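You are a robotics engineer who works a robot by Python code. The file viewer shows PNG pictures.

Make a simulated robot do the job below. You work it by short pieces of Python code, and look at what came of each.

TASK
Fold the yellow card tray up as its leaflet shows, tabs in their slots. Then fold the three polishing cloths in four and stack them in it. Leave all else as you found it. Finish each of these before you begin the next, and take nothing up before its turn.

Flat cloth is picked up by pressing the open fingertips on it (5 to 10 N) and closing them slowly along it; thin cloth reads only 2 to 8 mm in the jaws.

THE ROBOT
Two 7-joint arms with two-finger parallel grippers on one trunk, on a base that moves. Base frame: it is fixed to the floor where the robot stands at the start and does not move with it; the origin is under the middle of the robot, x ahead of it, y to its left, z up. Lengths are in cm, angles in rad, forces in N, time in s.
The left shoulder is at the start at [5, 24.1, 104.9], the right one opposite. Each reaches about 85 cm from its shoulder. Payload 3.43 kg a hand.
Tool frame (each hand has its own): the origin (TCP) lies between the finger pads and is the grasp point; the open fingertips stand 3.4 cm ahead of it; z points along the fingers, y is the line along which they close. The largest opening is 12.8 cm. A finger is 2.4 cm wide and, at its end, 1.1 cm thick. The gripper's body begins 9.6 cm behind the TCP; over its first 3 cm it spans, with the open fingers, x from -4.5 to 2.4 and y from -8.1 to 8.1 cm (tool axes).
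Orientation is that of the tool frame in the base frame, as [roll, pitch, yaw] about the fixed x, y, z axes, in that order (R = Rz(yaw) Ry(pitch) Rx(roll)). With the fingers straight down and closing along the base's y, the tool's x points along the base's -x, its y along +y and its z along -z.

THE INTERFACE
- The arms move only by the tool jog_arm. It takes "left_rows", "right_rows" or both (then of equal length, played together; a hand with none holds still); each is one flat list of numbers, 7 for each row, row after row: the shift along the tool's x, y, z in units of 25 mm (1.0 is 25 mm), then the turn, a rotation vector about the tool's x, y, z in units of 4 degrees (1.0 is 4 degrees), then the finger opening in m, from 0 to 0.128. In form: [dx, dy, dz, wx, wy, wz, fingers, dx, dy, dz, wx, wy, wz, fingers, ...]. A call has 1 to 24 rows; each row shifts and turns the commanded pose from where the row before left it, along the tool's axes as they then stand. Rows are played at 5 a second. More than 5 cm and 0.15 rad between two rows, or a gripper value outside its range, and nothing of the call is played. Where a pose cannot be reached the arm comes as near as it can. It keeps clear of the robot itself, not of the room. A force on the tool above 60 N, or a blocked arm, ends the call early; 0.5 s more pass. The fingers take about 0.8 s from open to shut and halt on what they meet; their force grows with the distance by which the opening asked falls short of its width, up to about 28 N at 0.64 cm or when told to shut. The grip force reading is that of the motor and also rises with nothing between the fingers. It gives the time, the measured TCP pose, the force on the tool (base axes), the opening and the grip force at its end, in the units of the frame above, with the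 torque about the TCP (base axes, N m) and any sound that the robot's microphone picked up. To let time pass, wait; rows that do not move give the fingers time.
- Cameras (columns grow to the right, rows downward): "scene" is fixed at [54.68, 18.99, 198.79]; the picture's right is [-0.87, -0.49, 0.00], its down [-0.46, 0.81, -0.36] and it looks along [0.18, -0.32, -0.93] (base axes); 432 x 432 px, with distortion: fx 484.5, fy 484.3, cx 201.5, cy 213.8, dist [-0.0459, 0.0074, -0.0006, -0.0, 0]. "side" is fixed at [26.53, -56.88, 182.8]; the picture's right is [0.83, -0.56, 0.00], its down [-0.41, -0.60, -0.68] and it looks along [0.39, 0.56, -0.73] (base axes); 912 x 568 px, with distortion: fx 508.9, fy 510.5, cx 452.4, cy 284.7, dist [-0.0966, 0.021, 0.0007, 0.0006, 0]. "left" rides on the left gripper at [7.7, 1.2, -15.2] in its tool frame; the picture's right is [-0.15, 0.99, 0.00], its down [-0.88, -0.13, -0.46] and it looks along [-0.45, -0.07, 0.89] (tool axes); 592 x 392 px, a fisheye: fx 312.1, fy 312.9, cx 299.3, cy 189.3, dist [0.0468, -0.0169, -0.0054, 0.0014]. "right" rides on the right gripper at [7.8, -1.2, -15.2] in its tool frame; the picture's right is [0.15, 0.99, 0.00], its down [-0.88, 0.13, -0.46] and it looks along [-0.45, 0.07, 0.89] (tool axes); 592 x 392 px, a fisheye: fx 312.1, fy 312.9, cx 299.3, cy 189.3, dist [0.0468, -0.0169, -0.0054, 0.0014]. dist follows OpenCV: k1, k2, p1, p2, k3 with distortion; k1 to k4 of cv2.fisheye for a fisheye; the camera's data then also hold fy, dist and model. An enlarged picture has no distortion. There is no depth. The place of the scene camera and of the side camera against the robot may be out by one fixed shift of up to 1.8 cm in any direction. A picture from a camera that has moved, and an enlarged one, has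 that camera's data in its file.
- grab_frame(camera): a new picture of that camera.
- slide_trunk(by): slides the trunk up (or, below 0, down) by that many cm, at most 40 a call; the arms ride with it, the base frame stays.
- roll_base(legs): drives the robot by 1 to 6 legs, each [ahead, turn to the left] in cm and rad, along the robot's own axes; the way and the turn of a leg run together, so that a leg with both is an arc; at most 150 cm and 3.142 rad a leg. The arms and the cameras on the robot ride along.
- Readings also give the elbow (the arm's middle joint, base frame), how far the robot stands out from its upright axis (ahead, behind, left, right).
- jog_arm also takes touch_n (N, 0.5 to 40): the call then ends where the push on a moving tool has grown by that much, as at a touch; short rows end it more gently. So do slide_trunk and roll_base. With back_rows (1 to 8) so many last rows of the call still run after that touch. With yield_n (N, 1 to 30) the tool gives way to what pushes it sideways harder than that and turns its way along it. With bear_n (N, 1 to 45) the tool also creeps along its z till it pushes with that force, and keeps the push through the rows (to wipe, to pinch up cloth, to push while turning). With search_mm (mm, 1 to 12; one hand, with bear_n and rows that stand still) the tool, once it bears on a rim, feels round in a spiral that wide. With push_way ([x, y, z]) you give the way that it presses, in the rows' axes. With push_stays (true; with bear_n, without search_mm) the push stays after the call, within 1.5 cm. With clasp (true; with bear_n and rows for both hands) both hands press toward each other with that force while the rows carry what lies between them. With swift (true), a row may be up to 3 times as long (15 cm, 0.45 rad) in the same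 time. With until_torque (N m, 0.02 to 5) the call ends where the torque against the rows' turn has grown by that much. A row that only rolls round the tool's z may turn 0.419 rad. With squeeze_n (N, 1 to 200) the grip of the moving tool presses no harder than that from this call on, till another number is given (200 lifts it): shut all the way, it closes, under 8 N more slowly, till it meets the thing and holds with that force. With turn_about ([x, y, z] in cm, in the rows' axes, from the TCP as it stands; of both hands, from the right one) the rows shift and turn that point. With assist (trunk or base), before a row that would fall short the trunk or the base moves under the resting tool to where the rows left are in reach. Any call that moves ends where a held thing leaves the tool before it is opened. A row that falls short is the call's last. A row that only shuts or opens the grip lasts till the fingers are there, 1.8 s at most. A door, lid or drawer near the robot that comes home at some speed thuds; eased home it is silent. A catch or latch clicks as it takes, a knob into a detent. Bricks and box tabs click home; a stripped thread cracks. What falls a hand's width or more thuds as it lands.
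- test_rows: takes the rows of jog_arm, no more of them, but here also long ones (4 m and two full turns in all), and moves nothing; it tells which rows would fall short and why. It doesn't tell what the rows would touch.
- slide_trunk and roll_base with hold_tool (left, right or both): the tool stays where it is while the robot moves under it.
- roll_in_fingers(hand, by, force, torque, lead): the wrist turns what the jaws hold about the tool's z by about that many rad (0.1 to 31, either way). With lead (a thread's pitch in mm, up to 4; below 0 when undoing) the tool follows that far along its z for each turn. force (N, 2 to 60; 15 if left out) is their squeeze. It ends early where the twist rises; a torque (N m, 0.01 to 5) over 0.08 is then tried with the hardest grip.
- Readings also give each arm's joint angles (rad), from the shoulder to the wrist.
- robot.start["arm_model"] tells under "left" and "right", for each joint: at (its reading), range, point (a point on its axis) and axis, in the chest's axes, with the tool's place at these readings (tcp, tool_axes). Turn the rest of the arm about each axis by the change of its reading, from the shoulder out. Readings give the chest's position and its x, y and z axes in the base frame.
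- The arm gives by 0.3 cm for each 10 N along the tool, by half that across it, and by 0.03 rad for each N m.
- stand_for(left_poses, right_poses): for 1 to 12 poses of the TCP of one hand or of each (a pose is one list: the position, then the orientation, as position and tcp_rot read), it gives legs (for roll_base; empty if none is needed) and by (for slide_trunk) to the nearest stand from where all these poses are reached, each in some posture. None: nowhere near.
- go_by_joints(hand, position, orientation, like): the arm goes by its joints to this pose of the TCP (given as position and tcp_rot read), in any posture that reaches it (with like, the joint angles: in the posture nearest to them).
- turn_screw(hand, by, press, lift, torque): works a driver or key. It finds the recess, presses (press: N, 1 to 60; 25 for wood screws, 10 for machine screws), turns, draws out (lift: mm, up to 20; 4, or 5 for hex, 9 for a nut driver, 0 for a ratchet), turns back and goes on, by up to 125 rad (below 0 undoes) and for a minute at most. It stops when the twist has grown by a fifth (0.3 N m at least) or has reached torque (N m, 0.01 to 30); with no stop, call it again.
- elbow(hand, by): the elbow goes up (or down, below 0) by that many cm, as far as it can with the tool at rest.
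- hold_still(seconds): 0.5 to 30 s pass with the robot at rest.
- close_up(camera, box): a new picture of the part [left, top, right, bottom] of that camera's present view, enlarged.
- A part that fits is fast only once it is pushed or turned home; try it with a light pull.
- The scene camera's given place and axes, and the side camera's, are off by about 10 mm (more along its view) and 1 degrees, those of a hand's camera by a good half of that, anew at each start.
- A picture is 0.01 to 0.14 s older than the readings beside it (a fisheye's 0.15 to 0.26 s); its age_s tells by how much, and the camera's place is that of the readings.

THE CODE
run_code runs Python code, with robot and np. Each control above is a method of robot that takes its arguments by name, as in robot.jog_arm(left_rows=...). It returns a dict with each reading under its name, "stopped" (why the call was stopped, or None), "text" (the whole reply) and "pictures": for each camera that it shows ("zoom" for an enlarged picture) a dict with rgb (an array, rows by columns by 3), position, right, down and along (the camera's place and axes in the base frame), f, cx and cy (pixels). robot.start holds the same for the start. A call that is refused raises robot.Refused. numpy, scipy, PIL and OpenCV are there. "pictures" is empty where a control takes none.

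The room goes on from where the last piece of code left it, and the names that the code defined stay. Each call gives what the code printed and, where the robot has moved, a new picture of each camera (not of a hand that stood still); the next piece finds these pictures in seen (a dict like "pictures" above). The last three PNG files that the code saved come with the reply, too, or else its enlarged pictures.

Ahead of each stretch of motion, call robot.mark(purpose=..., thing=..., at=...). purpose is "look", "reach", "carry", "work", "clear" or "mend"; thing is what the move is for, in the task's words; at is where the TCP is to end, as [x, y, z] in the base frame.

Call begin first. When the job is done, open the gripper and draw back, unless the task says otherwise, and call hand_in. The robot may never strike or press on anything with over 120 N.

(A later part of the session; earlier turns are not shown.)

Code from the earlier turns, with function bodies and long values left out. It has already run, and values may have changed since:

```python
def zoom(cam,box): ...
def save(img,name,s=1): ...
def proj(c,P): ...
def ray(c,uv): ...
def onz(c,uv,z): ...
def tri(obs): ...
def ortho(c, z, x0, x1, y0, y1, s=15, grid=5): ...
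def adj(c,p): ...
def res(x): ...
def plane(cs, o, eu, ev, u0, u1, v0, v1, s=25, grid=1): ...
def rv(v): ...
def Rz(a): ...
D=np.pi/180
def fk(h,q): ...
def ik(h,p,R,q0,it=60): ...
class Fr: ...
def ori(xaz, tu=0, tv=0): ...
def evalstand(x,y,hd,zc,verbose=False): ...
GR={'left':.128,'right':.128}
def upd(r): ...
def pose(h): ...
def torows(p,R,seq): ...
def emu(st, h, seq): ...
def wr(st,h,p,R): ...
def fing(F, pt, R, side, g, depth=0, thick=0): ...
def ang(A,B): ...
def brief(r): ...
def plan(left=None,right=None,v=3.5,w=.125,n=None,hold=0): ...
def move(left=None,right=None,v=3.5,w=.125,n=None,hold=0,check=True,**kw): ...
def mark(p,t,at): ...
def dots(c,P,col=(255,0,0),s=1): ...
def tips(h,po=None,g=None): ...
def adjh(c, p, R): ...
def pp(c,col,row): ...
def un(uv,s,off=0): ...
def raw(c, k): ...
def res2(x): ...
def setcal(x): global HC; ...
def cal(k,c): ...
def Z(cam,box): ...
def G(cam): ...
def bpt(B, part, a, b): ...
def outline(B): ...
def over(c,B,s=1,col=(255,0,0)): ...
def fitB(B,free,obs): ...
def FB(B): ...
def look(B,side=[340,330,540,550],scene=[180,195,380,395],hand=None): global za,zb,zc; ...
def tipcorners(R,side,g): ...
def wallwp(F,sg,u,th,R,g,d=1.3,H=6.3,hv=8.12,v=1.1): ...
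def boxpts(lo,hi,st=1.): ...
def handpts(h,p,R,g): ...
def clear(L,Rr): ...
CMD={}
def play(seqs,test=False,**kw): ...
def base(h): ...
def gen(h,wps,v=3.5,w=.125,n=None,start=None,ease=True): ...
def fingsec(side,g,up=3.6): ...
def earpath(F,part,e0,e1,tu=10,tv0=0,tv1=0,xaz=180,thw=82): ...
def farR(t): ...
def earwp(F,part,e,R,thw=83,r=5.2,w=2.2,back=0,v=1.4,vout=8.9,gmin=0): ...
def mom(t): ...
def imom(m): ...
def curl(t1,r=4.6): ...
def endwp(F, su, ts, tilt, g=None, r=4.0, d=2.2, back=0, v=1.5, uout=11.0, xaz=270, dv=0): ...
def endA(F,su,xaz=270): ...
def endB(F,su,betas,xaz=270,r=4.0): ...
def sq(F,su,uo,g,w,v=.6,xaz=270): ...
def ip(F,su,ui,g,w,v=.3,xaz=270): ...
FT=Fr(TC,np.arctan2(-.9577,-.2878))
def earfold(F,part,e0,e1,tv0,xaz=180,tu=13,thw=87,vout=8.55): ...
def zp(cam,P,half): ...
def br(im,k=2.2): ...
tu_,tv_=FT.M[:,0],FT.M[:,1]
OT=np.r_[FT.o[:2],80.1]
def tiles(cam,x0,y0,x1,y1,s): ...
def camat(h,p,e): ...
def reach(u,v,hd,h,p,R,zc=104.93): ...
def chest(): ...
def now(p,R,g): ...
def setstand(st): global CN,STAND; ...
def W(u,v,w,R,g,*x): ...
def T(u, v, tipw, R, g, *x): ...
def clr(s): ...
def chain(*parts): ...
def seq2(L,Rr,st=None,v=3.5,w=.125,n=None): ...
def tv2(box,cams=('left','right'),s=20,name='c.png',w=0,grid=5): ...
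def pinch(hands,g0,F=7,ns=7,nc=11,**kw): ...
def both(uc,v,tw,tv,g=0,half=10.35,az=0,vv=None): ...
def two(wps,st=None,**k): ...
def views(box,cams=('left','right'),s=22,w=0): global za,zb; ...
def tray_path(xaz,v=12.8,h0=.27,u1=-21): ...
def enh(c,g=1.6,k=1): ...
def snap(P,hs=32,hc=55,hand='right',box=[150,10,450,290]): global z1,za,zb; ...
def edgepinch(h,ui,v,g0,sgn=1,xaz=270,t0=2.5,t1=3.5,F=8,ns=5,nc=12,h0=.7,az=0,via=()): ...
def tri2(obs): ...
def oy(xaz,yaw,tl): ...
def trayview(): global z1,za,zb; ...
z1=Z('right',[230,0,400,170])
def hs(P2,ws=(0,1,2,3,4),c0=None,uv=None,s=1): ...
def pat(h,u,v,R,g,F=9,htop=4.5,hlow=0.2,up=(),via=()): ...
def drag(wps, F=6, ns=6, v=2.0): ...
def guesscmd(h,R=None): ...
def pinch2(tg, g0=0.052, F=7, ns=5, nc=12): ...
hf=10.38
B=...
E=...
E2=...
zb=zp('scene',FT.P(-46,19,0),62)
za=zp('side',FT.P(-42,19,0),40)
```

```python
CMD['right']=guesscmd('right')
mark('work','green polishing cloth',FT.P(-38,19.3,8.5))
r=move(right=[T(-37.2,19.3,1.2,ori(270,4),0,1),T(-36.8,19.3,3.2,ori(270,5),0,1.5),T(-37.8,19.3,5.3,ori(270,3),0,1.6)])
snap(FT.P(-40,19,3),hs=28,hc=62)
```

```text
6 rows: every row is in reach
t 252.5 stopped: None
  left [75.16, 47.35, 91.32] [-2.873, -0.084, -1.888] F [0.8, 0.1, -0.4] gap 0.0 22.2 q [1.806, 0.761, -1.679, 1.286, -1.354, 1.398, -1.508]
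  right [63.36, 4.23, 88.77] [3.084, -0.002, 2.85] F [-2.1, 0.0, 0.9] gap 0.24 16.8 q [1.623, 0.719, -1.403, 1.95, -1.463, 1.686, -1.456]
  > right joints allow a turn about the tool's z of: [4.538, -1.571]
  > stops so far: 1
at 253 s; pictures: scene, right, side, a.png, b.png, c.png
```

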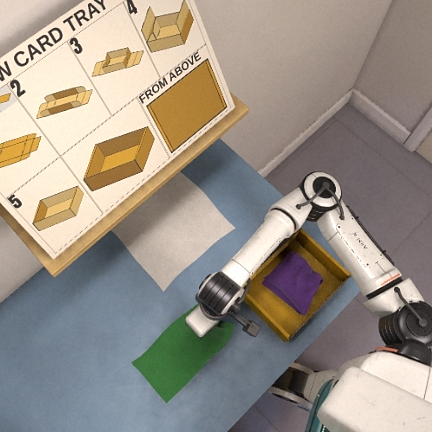

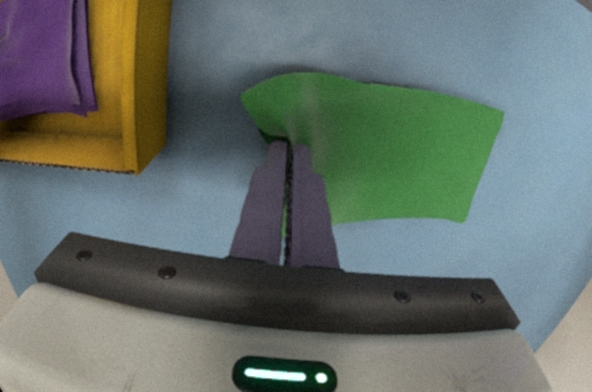

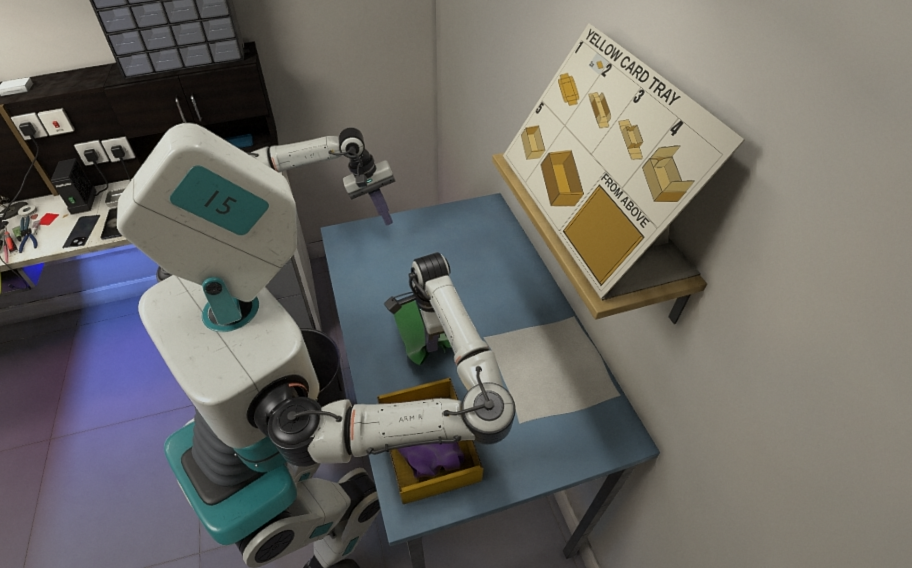

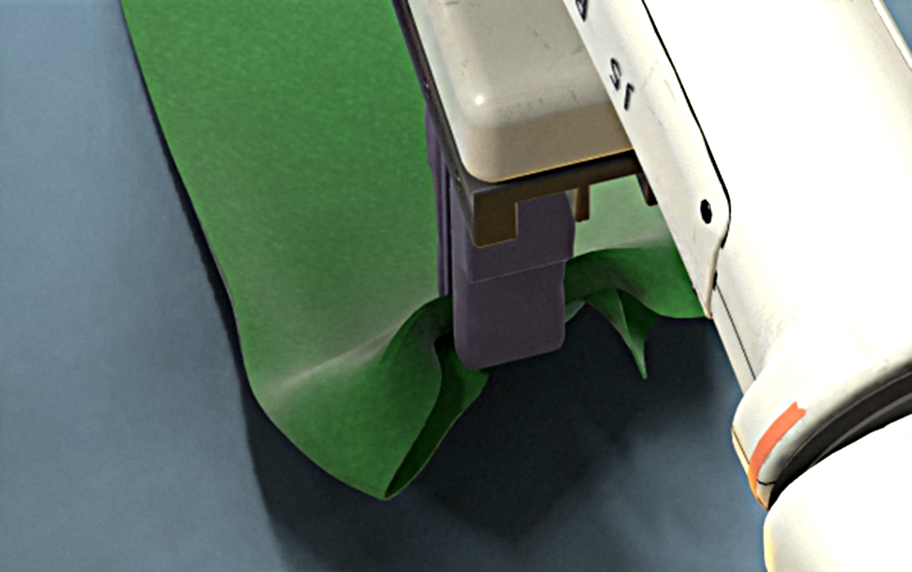

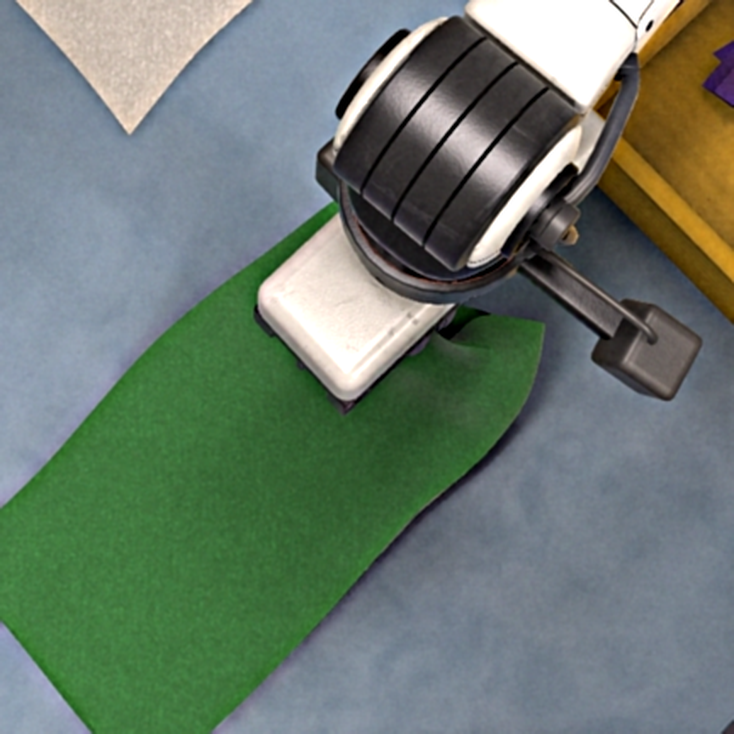

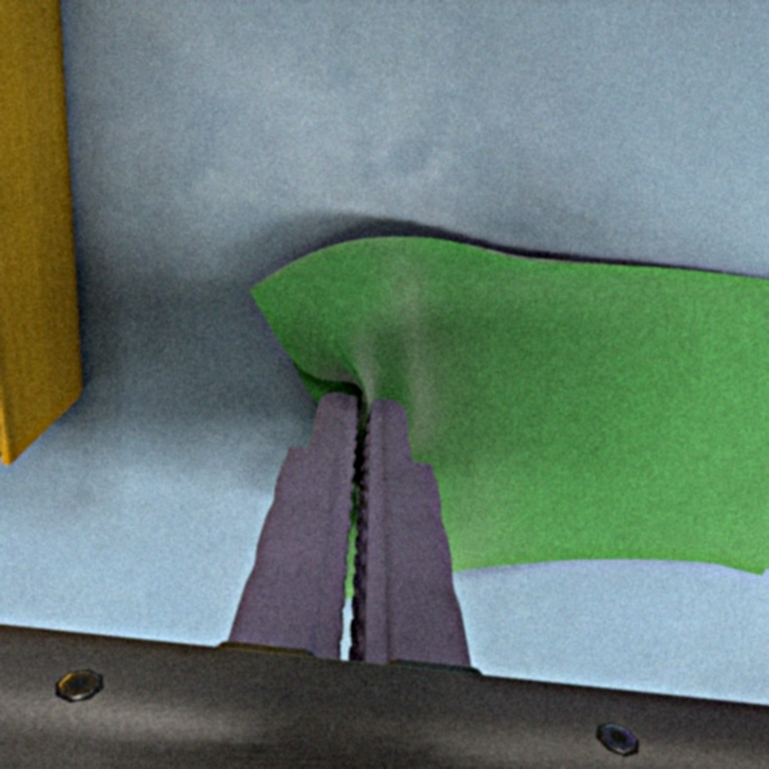

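```python
def atw(c,uv,w,s=1):
    d=ray(c,[(uv[0]+.5)/s-.5,(uv[1]+.5)/s-.5])[0];o=np.array(c['position']);return FT.inv(o+d*(80+w-o[2])/d[2]).round(1)
for w in(0,1,2,3,4,5): print(w,atw(za,(645,378),w),atw(za,(487,372),w),atw(za,(387,497),w))
z2=zp('side',FT.P(-36,20,4),16);save(enh(z2,2.4,.7),'a.png',1.3)
z3=zp('scene',FT.P(-46,19,0),70);save(enh(plane(z3,OT,tu_,tv_,-62,-28,9,30,s=30,grid=1),1.3,.6),'b.png')
```

```text
0 [-38.6  23.   -0.2] [-39.8  19.5  -0.2] [-37.1  16.2  -0.2]
1 [-37.9  22.8   0.8] [-39.1  19.3   0.8] [-36.4  16.1   0.8]
2 [-37.2  22.6   1.8] [-38.5  19.1   1.8] [-35.8  16.    1.8]
3 [-36.5  22.4   2.8] [-37.8  18.9   2.8] [-35.1  15.8   2.8]
4 [-35.9  22.2   3.8] [-37.1  18.8   3.8] [-34.4  15.7   3.8]
5 [-35.2  22.    4.8] [-36.4  18.6   4.8] [-33.8  15.5   4.8]
at 253 s; pictures: a.png, b.png
```

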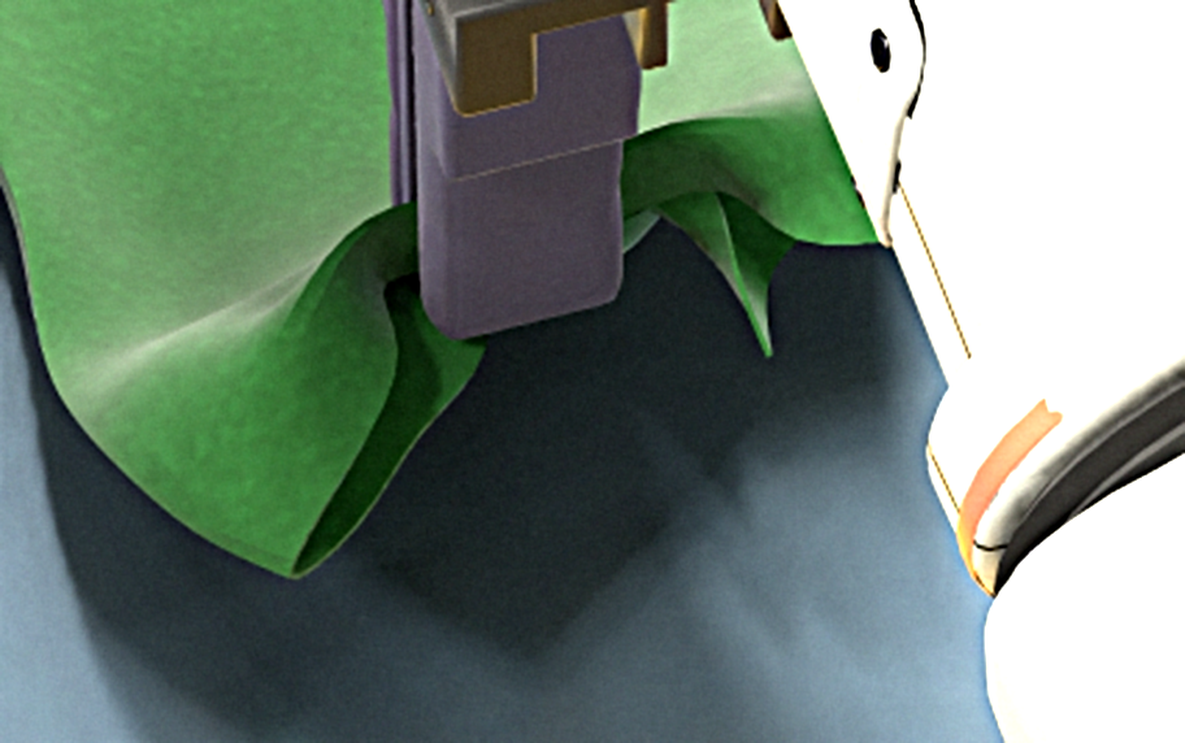

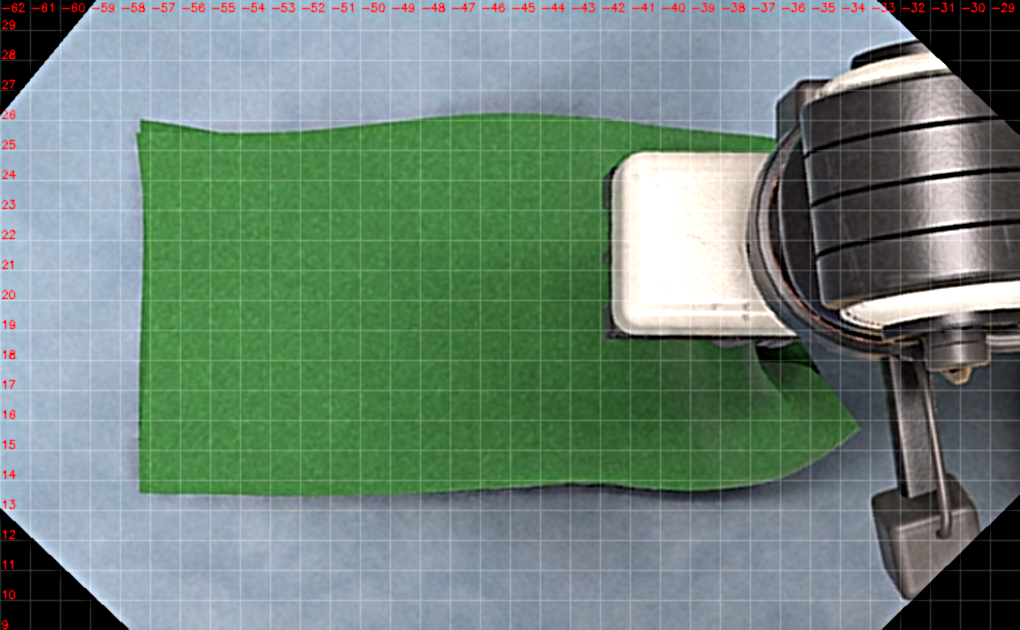

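```python
mark('work','green polishing cloth',FT.P(-45.5,19.5,11.5))
r=move(right=[T(-39.3,19.4,6.6,ori(270,1),0,1.5),T(-42,19.5,7.9,ori(270,-3),0,1.5),T(-45.5,19.6,8.3,ori(270,-7),0,1.5)])
snap(FT.P(-45,19,4),hs=26,hc=62)
```

```text
8 rows: every row is in reach
t 254.5 stopped: None
  left [75.18, 47.35, 91.3] [-2.873, -0.084, -1.888] F [-0.6, -1.9, -0.6] gap 0.0 22.0 q [1.805, 0.761, -1.679, 1.288, -1.354, 1.396, -1.508]
  right [66.15, 12.04, 91.61] [-3.018, 0.002, 2.85] F [-0.7, -0.1, 0.4] gap 0.24 16.8 q [1.808, 0.316, -1.585, 1.518, -1.34, 1.766, -1.487]
  > right joints allow a turn about the tool's z of: [4.887, -1.396]
  > stops so far: 1
at 255 s; pictures: scene, right, side, a.png, b.png, c.png
```

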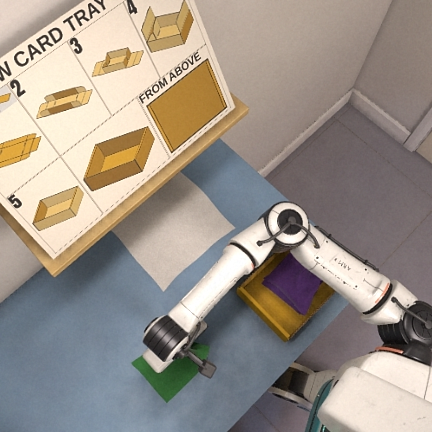

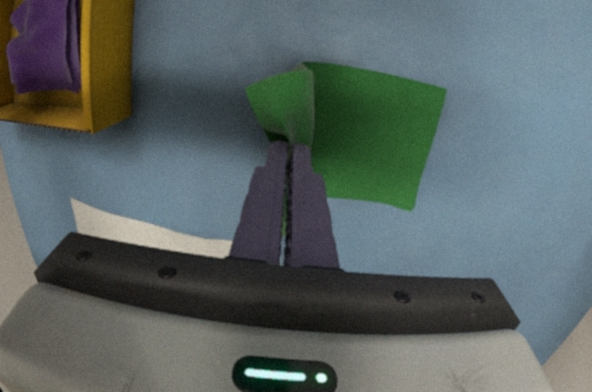

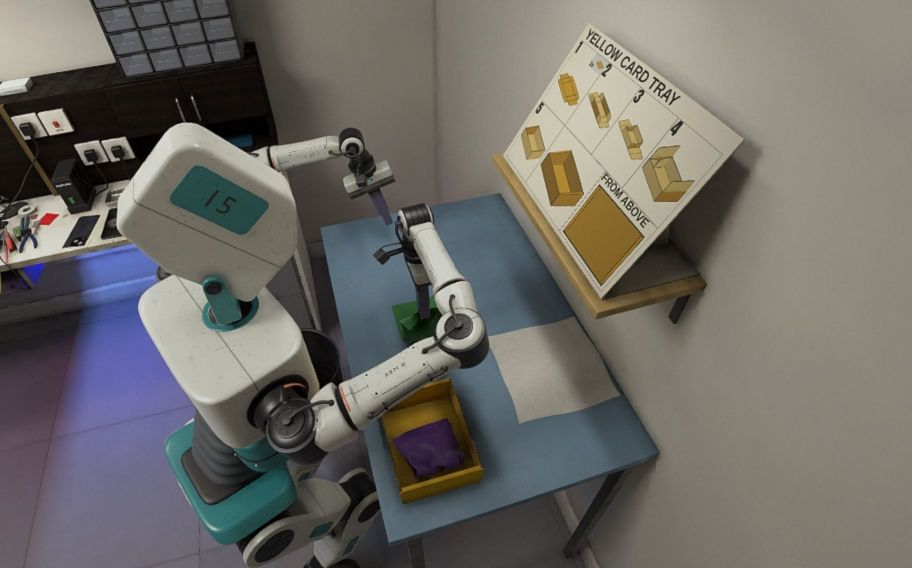

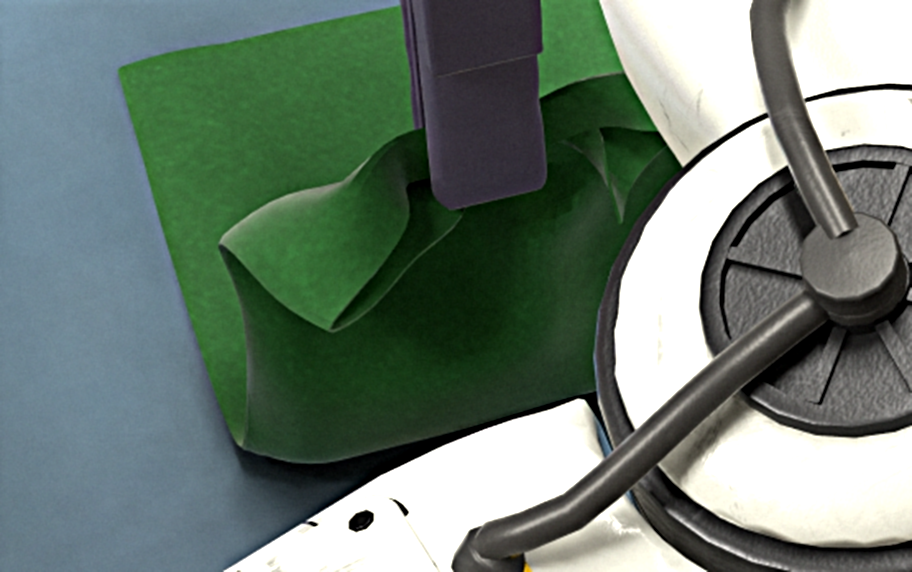

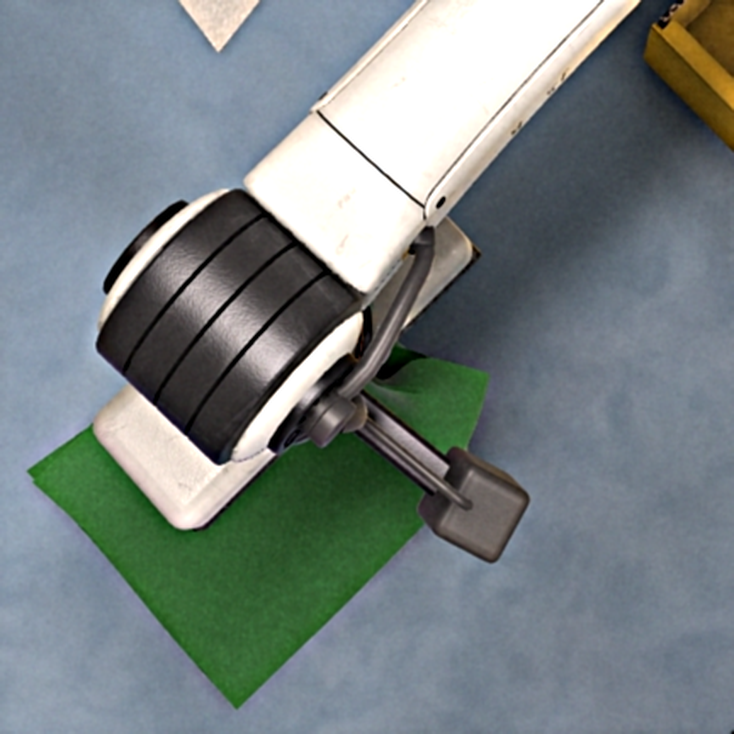

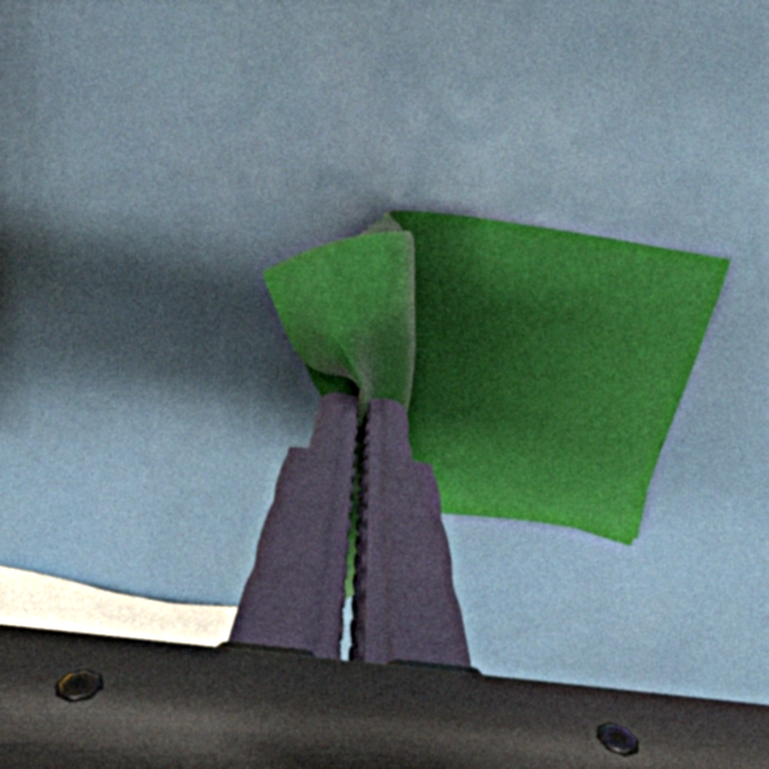

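```python
mark('work','green polishing cloth',FT.P(-54.8,19.7,4.8))
s=plan(right=[T(-49.3,19.7,7.1,ori(270,-13),0,1.5),T(-52.3,19.8,4.3,ori(270,-18),0,1.5),T(-53.5,19.8,1.9,ori(270,-22),0,1.2)])
print(clear(pose('left')+(0,),s['right'][-1]))
if play(s,test=True): r=play(s)
snap(FT.P(-51,19,2),hs=26,hc=55)
```

```text
5.2
10 rows: every row is in reach
t 257.0 stopped: None
  left [75.17, 47.34, 91.32] [-2.873, -0.084, -1.888] F [-0.6, -2.3, -0.9] gap 0.0 22.1 q [1.806, 0.761, -1.679, 1.286, -1.354, 1.4, -1.508]
  right [68.8, 20.57, 85.07] [-2.759, 0.003, 2.85] F [-2.4, -0.4, 3.1] gap 0.24 17.1 q [1.705, -0.246, -1.803, 0.745, -1.354, 1.868, -1.742]
  > right joints allow a turn about the tool's z of: [4.712, -1.222]
  > stops so far: 1
at 257 s; pictures: scene, right, side, a.png, b.png, c.png
```

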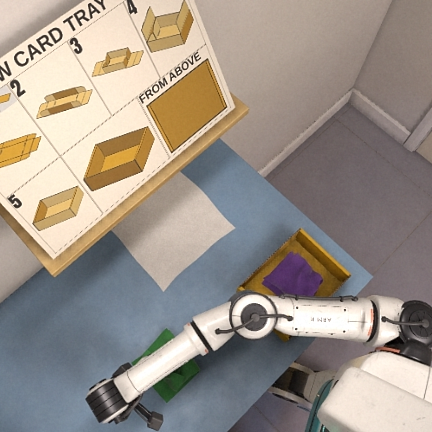

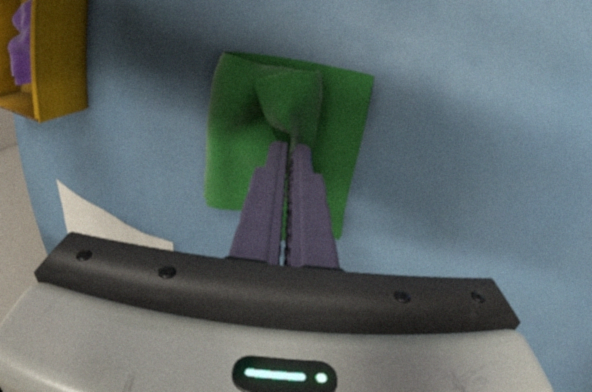

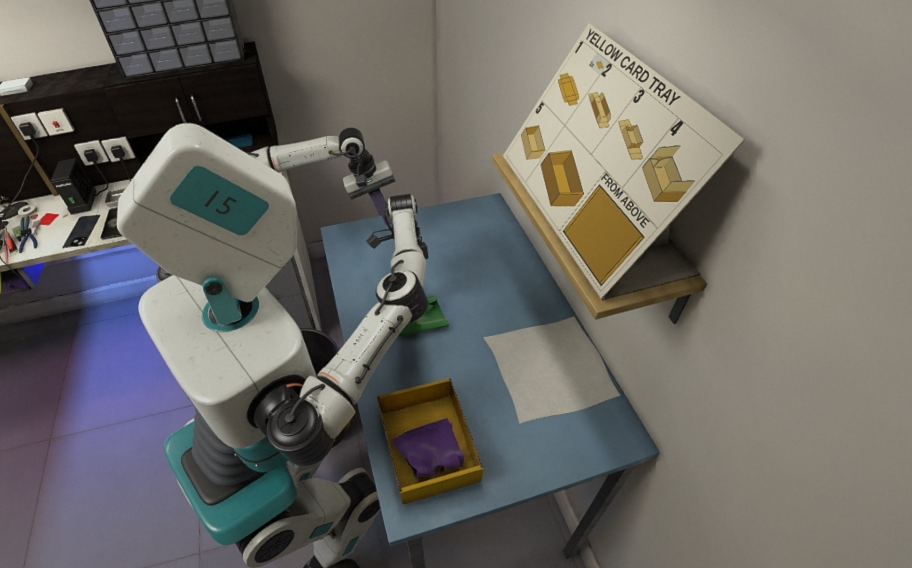

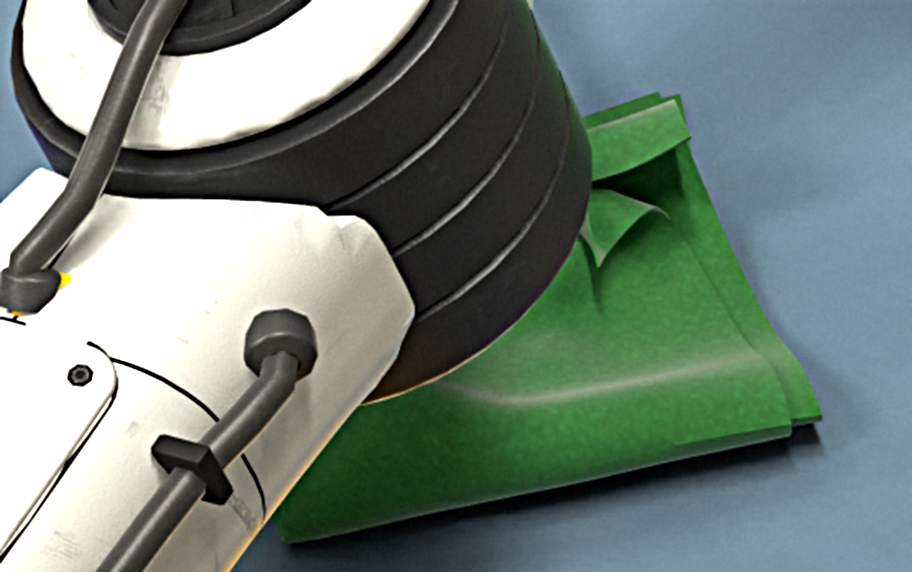

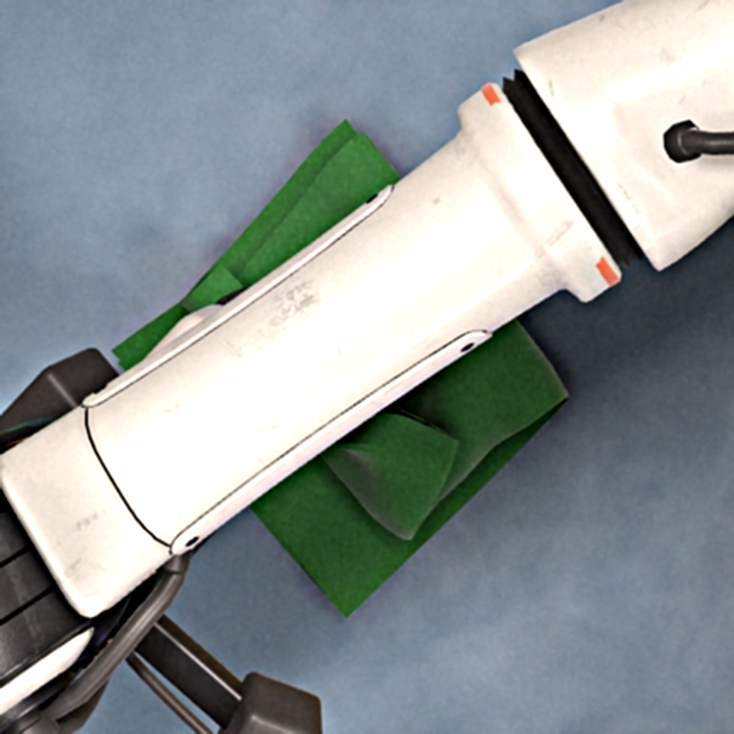

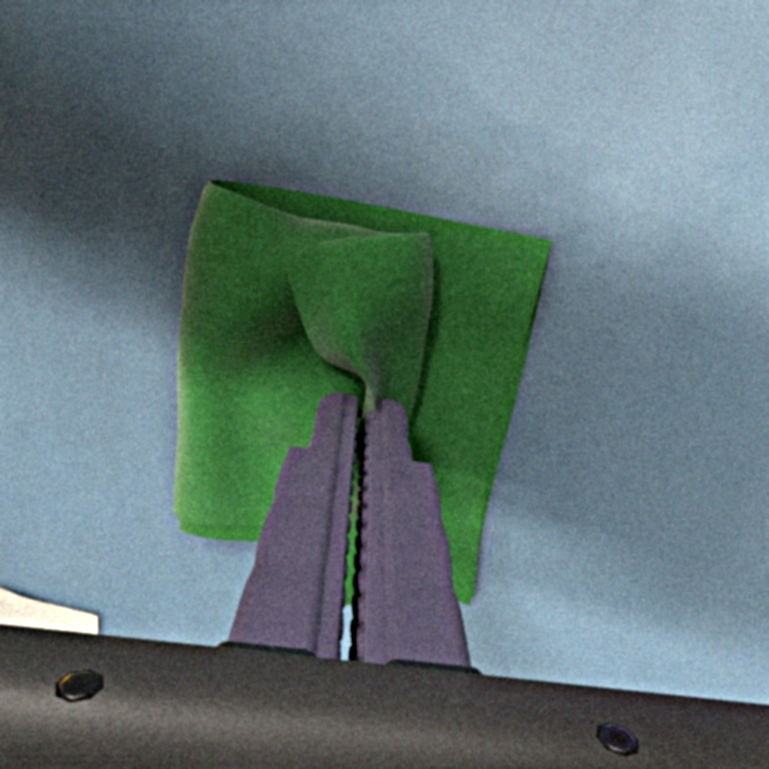

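```python
mark('clear','green polishing cloth',FT.P(-53,19.7,10))
r=move(right=[T(-53.4,19.8,1.9,ori(270,-19),.03),T(-53.2,19.8,1.6,ori(270,-12),.044,.7),T(-54,19.8,1.15,ori(270,-5),.044,.7),T(-59,19.8,1.15,ori(270,0),.04,1.1),T(-58.3,19.7,5,ori(270,2),.04,1.6),T(-52,19.6,7,ori(270,3),.043,2)])
snap(FT.P(-51,19,1),hs=26,hc=55,box=[180,30,400,250])
```

```text
15 rows: every row is in reach
t 260.2 stopped: None
  left [75.16, 47.33, 91.32] [-2.873, -0.086, -1.888] F [1.3, -1.2, -1.5] gap 0.0 21.8 q [1.806, 0.761, -1.679, 1.286, -1.354, 1.398, -1.51]
  right [67.91, 17.73, 90.47] [3.089, -0.003, 2.847] F [-0.1, 0.4, 0.4] gap 4.35 0.0 q [1.803, 0.258, -1.611, 1.45, -1.351, 1.564, -1.501]
  > right joints allow a turn about the tool's z of: [4.887, -1.396]
  > stops so far: 1
at 260 s; pictures: scene, right, side, a.png, b.png, c.png
```

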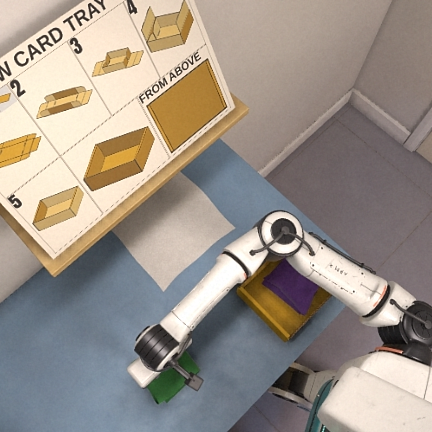

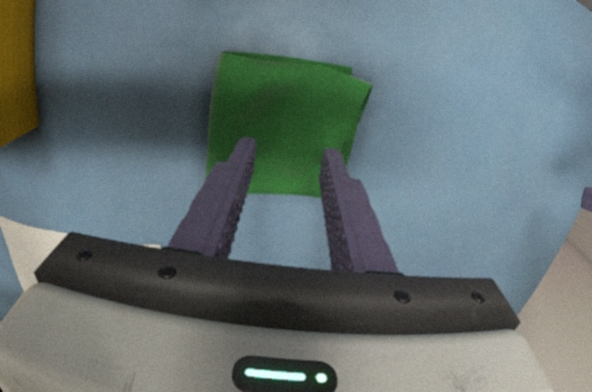

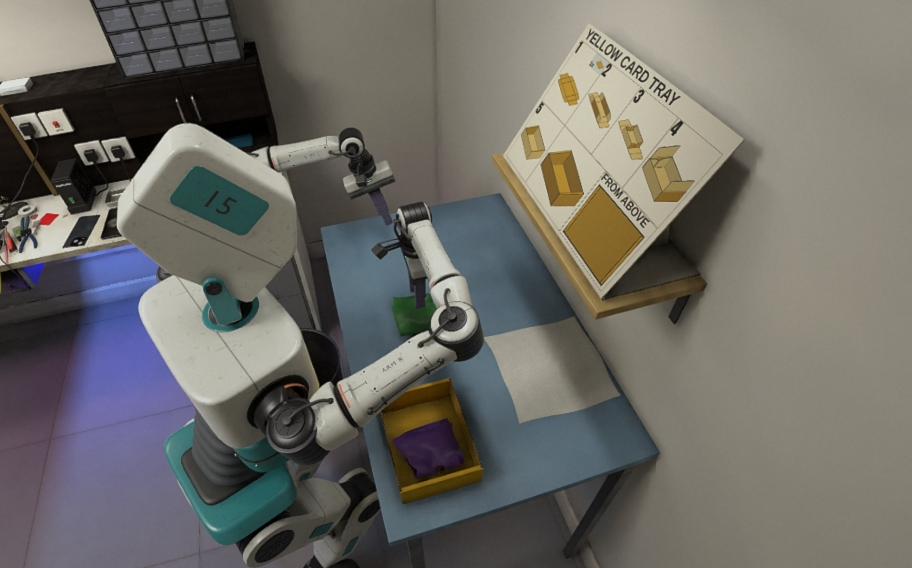

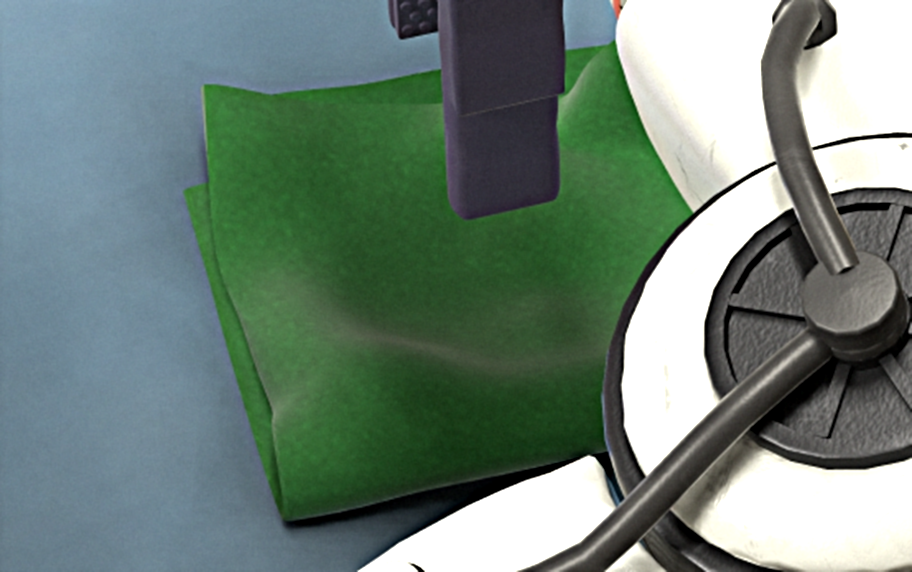

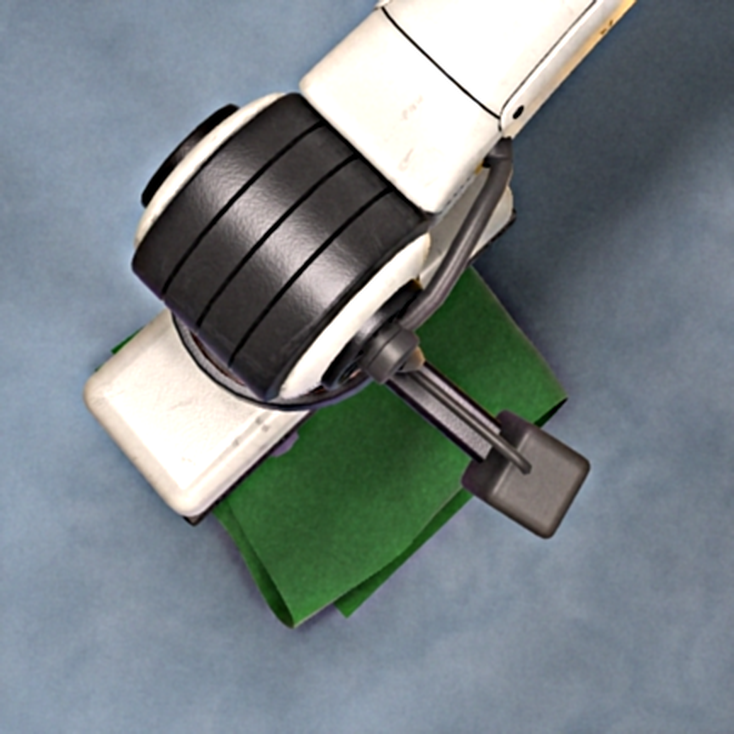

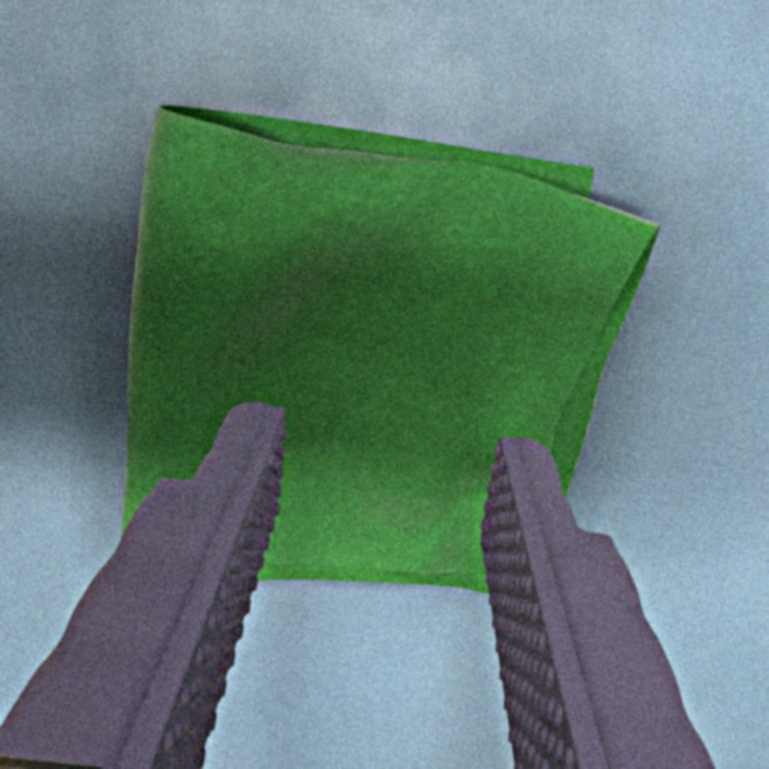

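```python
im=[plane(c,OT+[0,0,w],tu_,tv_,-62,-42,9,30,s=34,grid=1) for c,w in((z1,0.3),(zb,0.3))]
save(np.concatenate([enh(x,1.4,.5) for x in im],1),'c.png')
zs=zp('side',FT.P(-17,12.5,1),42)
save(np.concatenate([enh(plane(zs,OT+[0,0,w],tu_,tv_,-29,-5,2,23,s=28,grid=1),1.7,.6) for w in(.3,2.5)],1),'a.png')
```

```text
at 260 s; pictures: c.png, a.png
```

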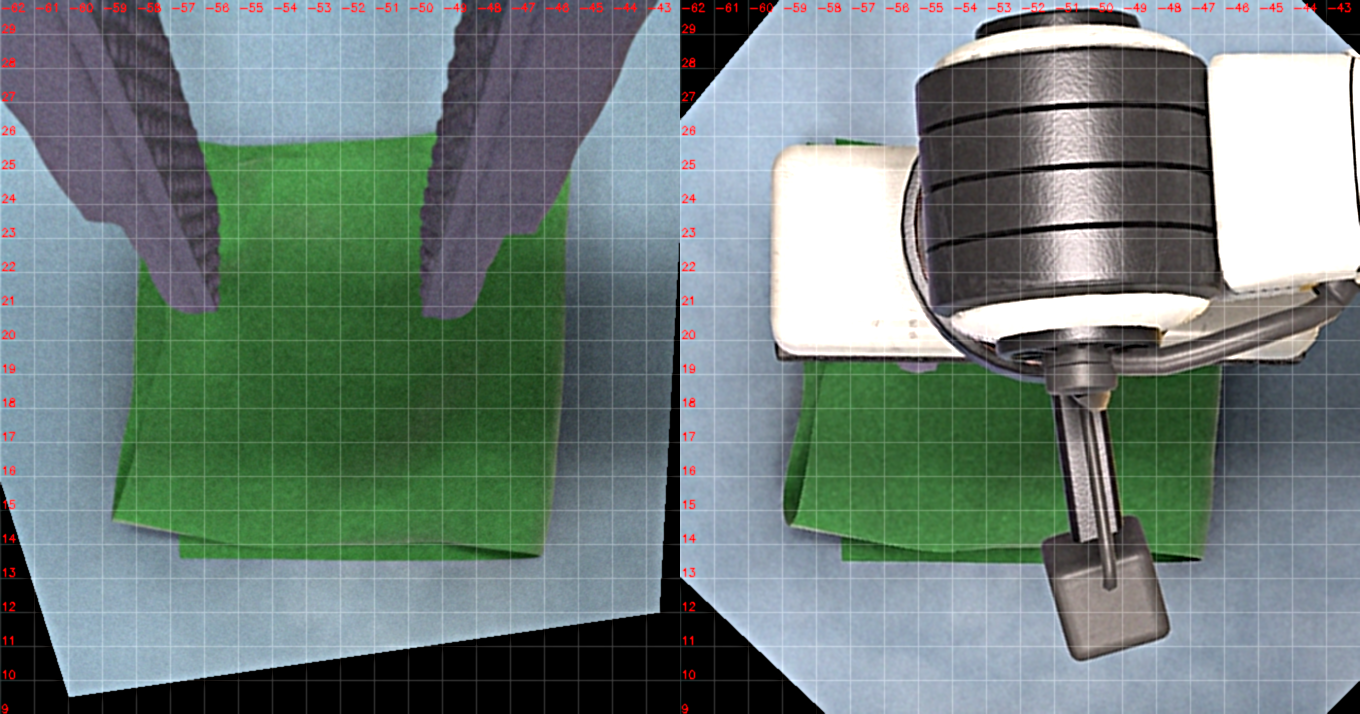

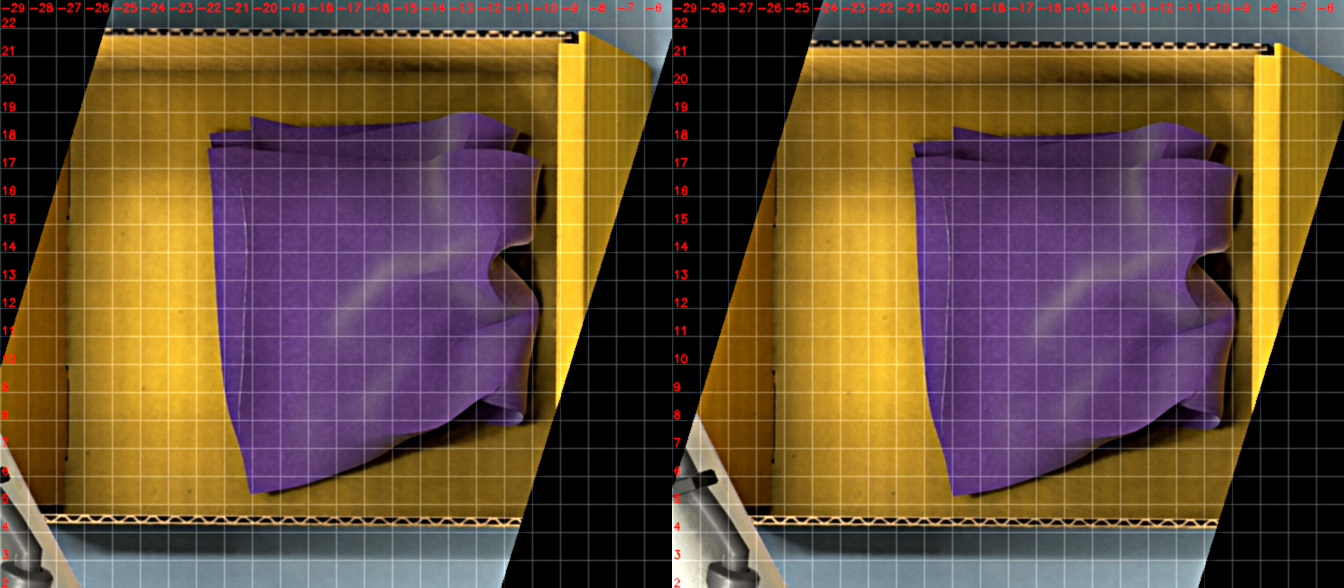

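```python
def edgepinch(h,ui,v,g0,sgn=1,xaz=270,t0=2.5,t1=3.5,F=8,ns=5,nc=12,h0=.7,az=0,via=(),lead=1.0):
    e=np.array([np.cos(az*D),np.sin(az*D)])*sgn
    def wp(g,t,hh,gc=None): 
        c=np.array([ui,v])+e*g/2;return T(c[0],c[1],hh,Rz(az*D)@ori(xaz,sgn*t),(g if gc is None else gc)/100)
    r=move(**{h:list(via)+[wp(g0,t0,h0+2.6)+(2.5,),wp(g0,t0,h0)+(1.5,)]})
    if r is None or r['stopped']:return r
    s=[wp(g0,t0,h0)]*ns
    for k in range(1,nc+1):
        g=g0*(1-k/nc);s.append(wp(g,t0+(t1-t0)*k/nc,h0-.04*k/nc,g if g>.55 else 0))
    s+=[s[-1]]*3
    r=upd(robot.jog_arm(**{h+'_rows':torows(*s[0][:2],s)},bear_n=F));brief(r);GR[h]=0;CMD[h]=guesscmd(h)
    return r
mark('reach','green polishing cloth',FT.P(-48.3,19.8,3.7))
r=edgepinch('right',-48.3,19.8,3.7,t0=4.5,t1=6,h0=.9,F=7,nc=10)
print(FT.inv(tips('right').mean(0)))
snap(FT.P(-51,19,1),hs=26,hc=55)
```

```text
6 rows: every row is in reach
t 261.7 stopped: None
  left [75.17, 47.35, 91.32] [-2.873, -0.084, -1.888] F [1.0, -0.5, -0.9] gap 0.0 21.7 q [1.808, 0.761, -1.679, 1.286, -1.354, 1.4, -1.508]
  right [66.41, 12.31, 84.25] [3.068, 0.002, 2.848] F [-2.8, 0.8, 1.9] gap 3.75 0.1 q [1.73, 0.463, -1.689, 1.714, -1.447, 1.433, -1.457]
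  > right joints allow a turn about the tool's z of: [4.538, -1.396]
  > stops so far: 1
t 265.5 stopped: None
  left [75.13, 47.33, 91.35] [-2.873, -0.084, -1.888] F [0.6, -0.6, 0.2] gap 0.0 21.6 q [1.808, 0.761, -1.679, 1.286, -1.354, 1.4, -1.51]
  right [66.9, 14.02, 83.56] [3.035, -0.002, 2.852] F [-1.7, -1.6, 7.0] gap 0.75 5.4 q [1.703, 0.431, -1.682, 1.679, -1.468, 1.396, -1.461]
  > right joints allow a turn about the tool's z of: [4.538, -1.396]
  > stops so far: 1
[-4.83466074e+01  1.97796392e+01 -2.06961307e-02]
at 266 s; pictures: scene, right, side, a.png, b.png, c.png
```

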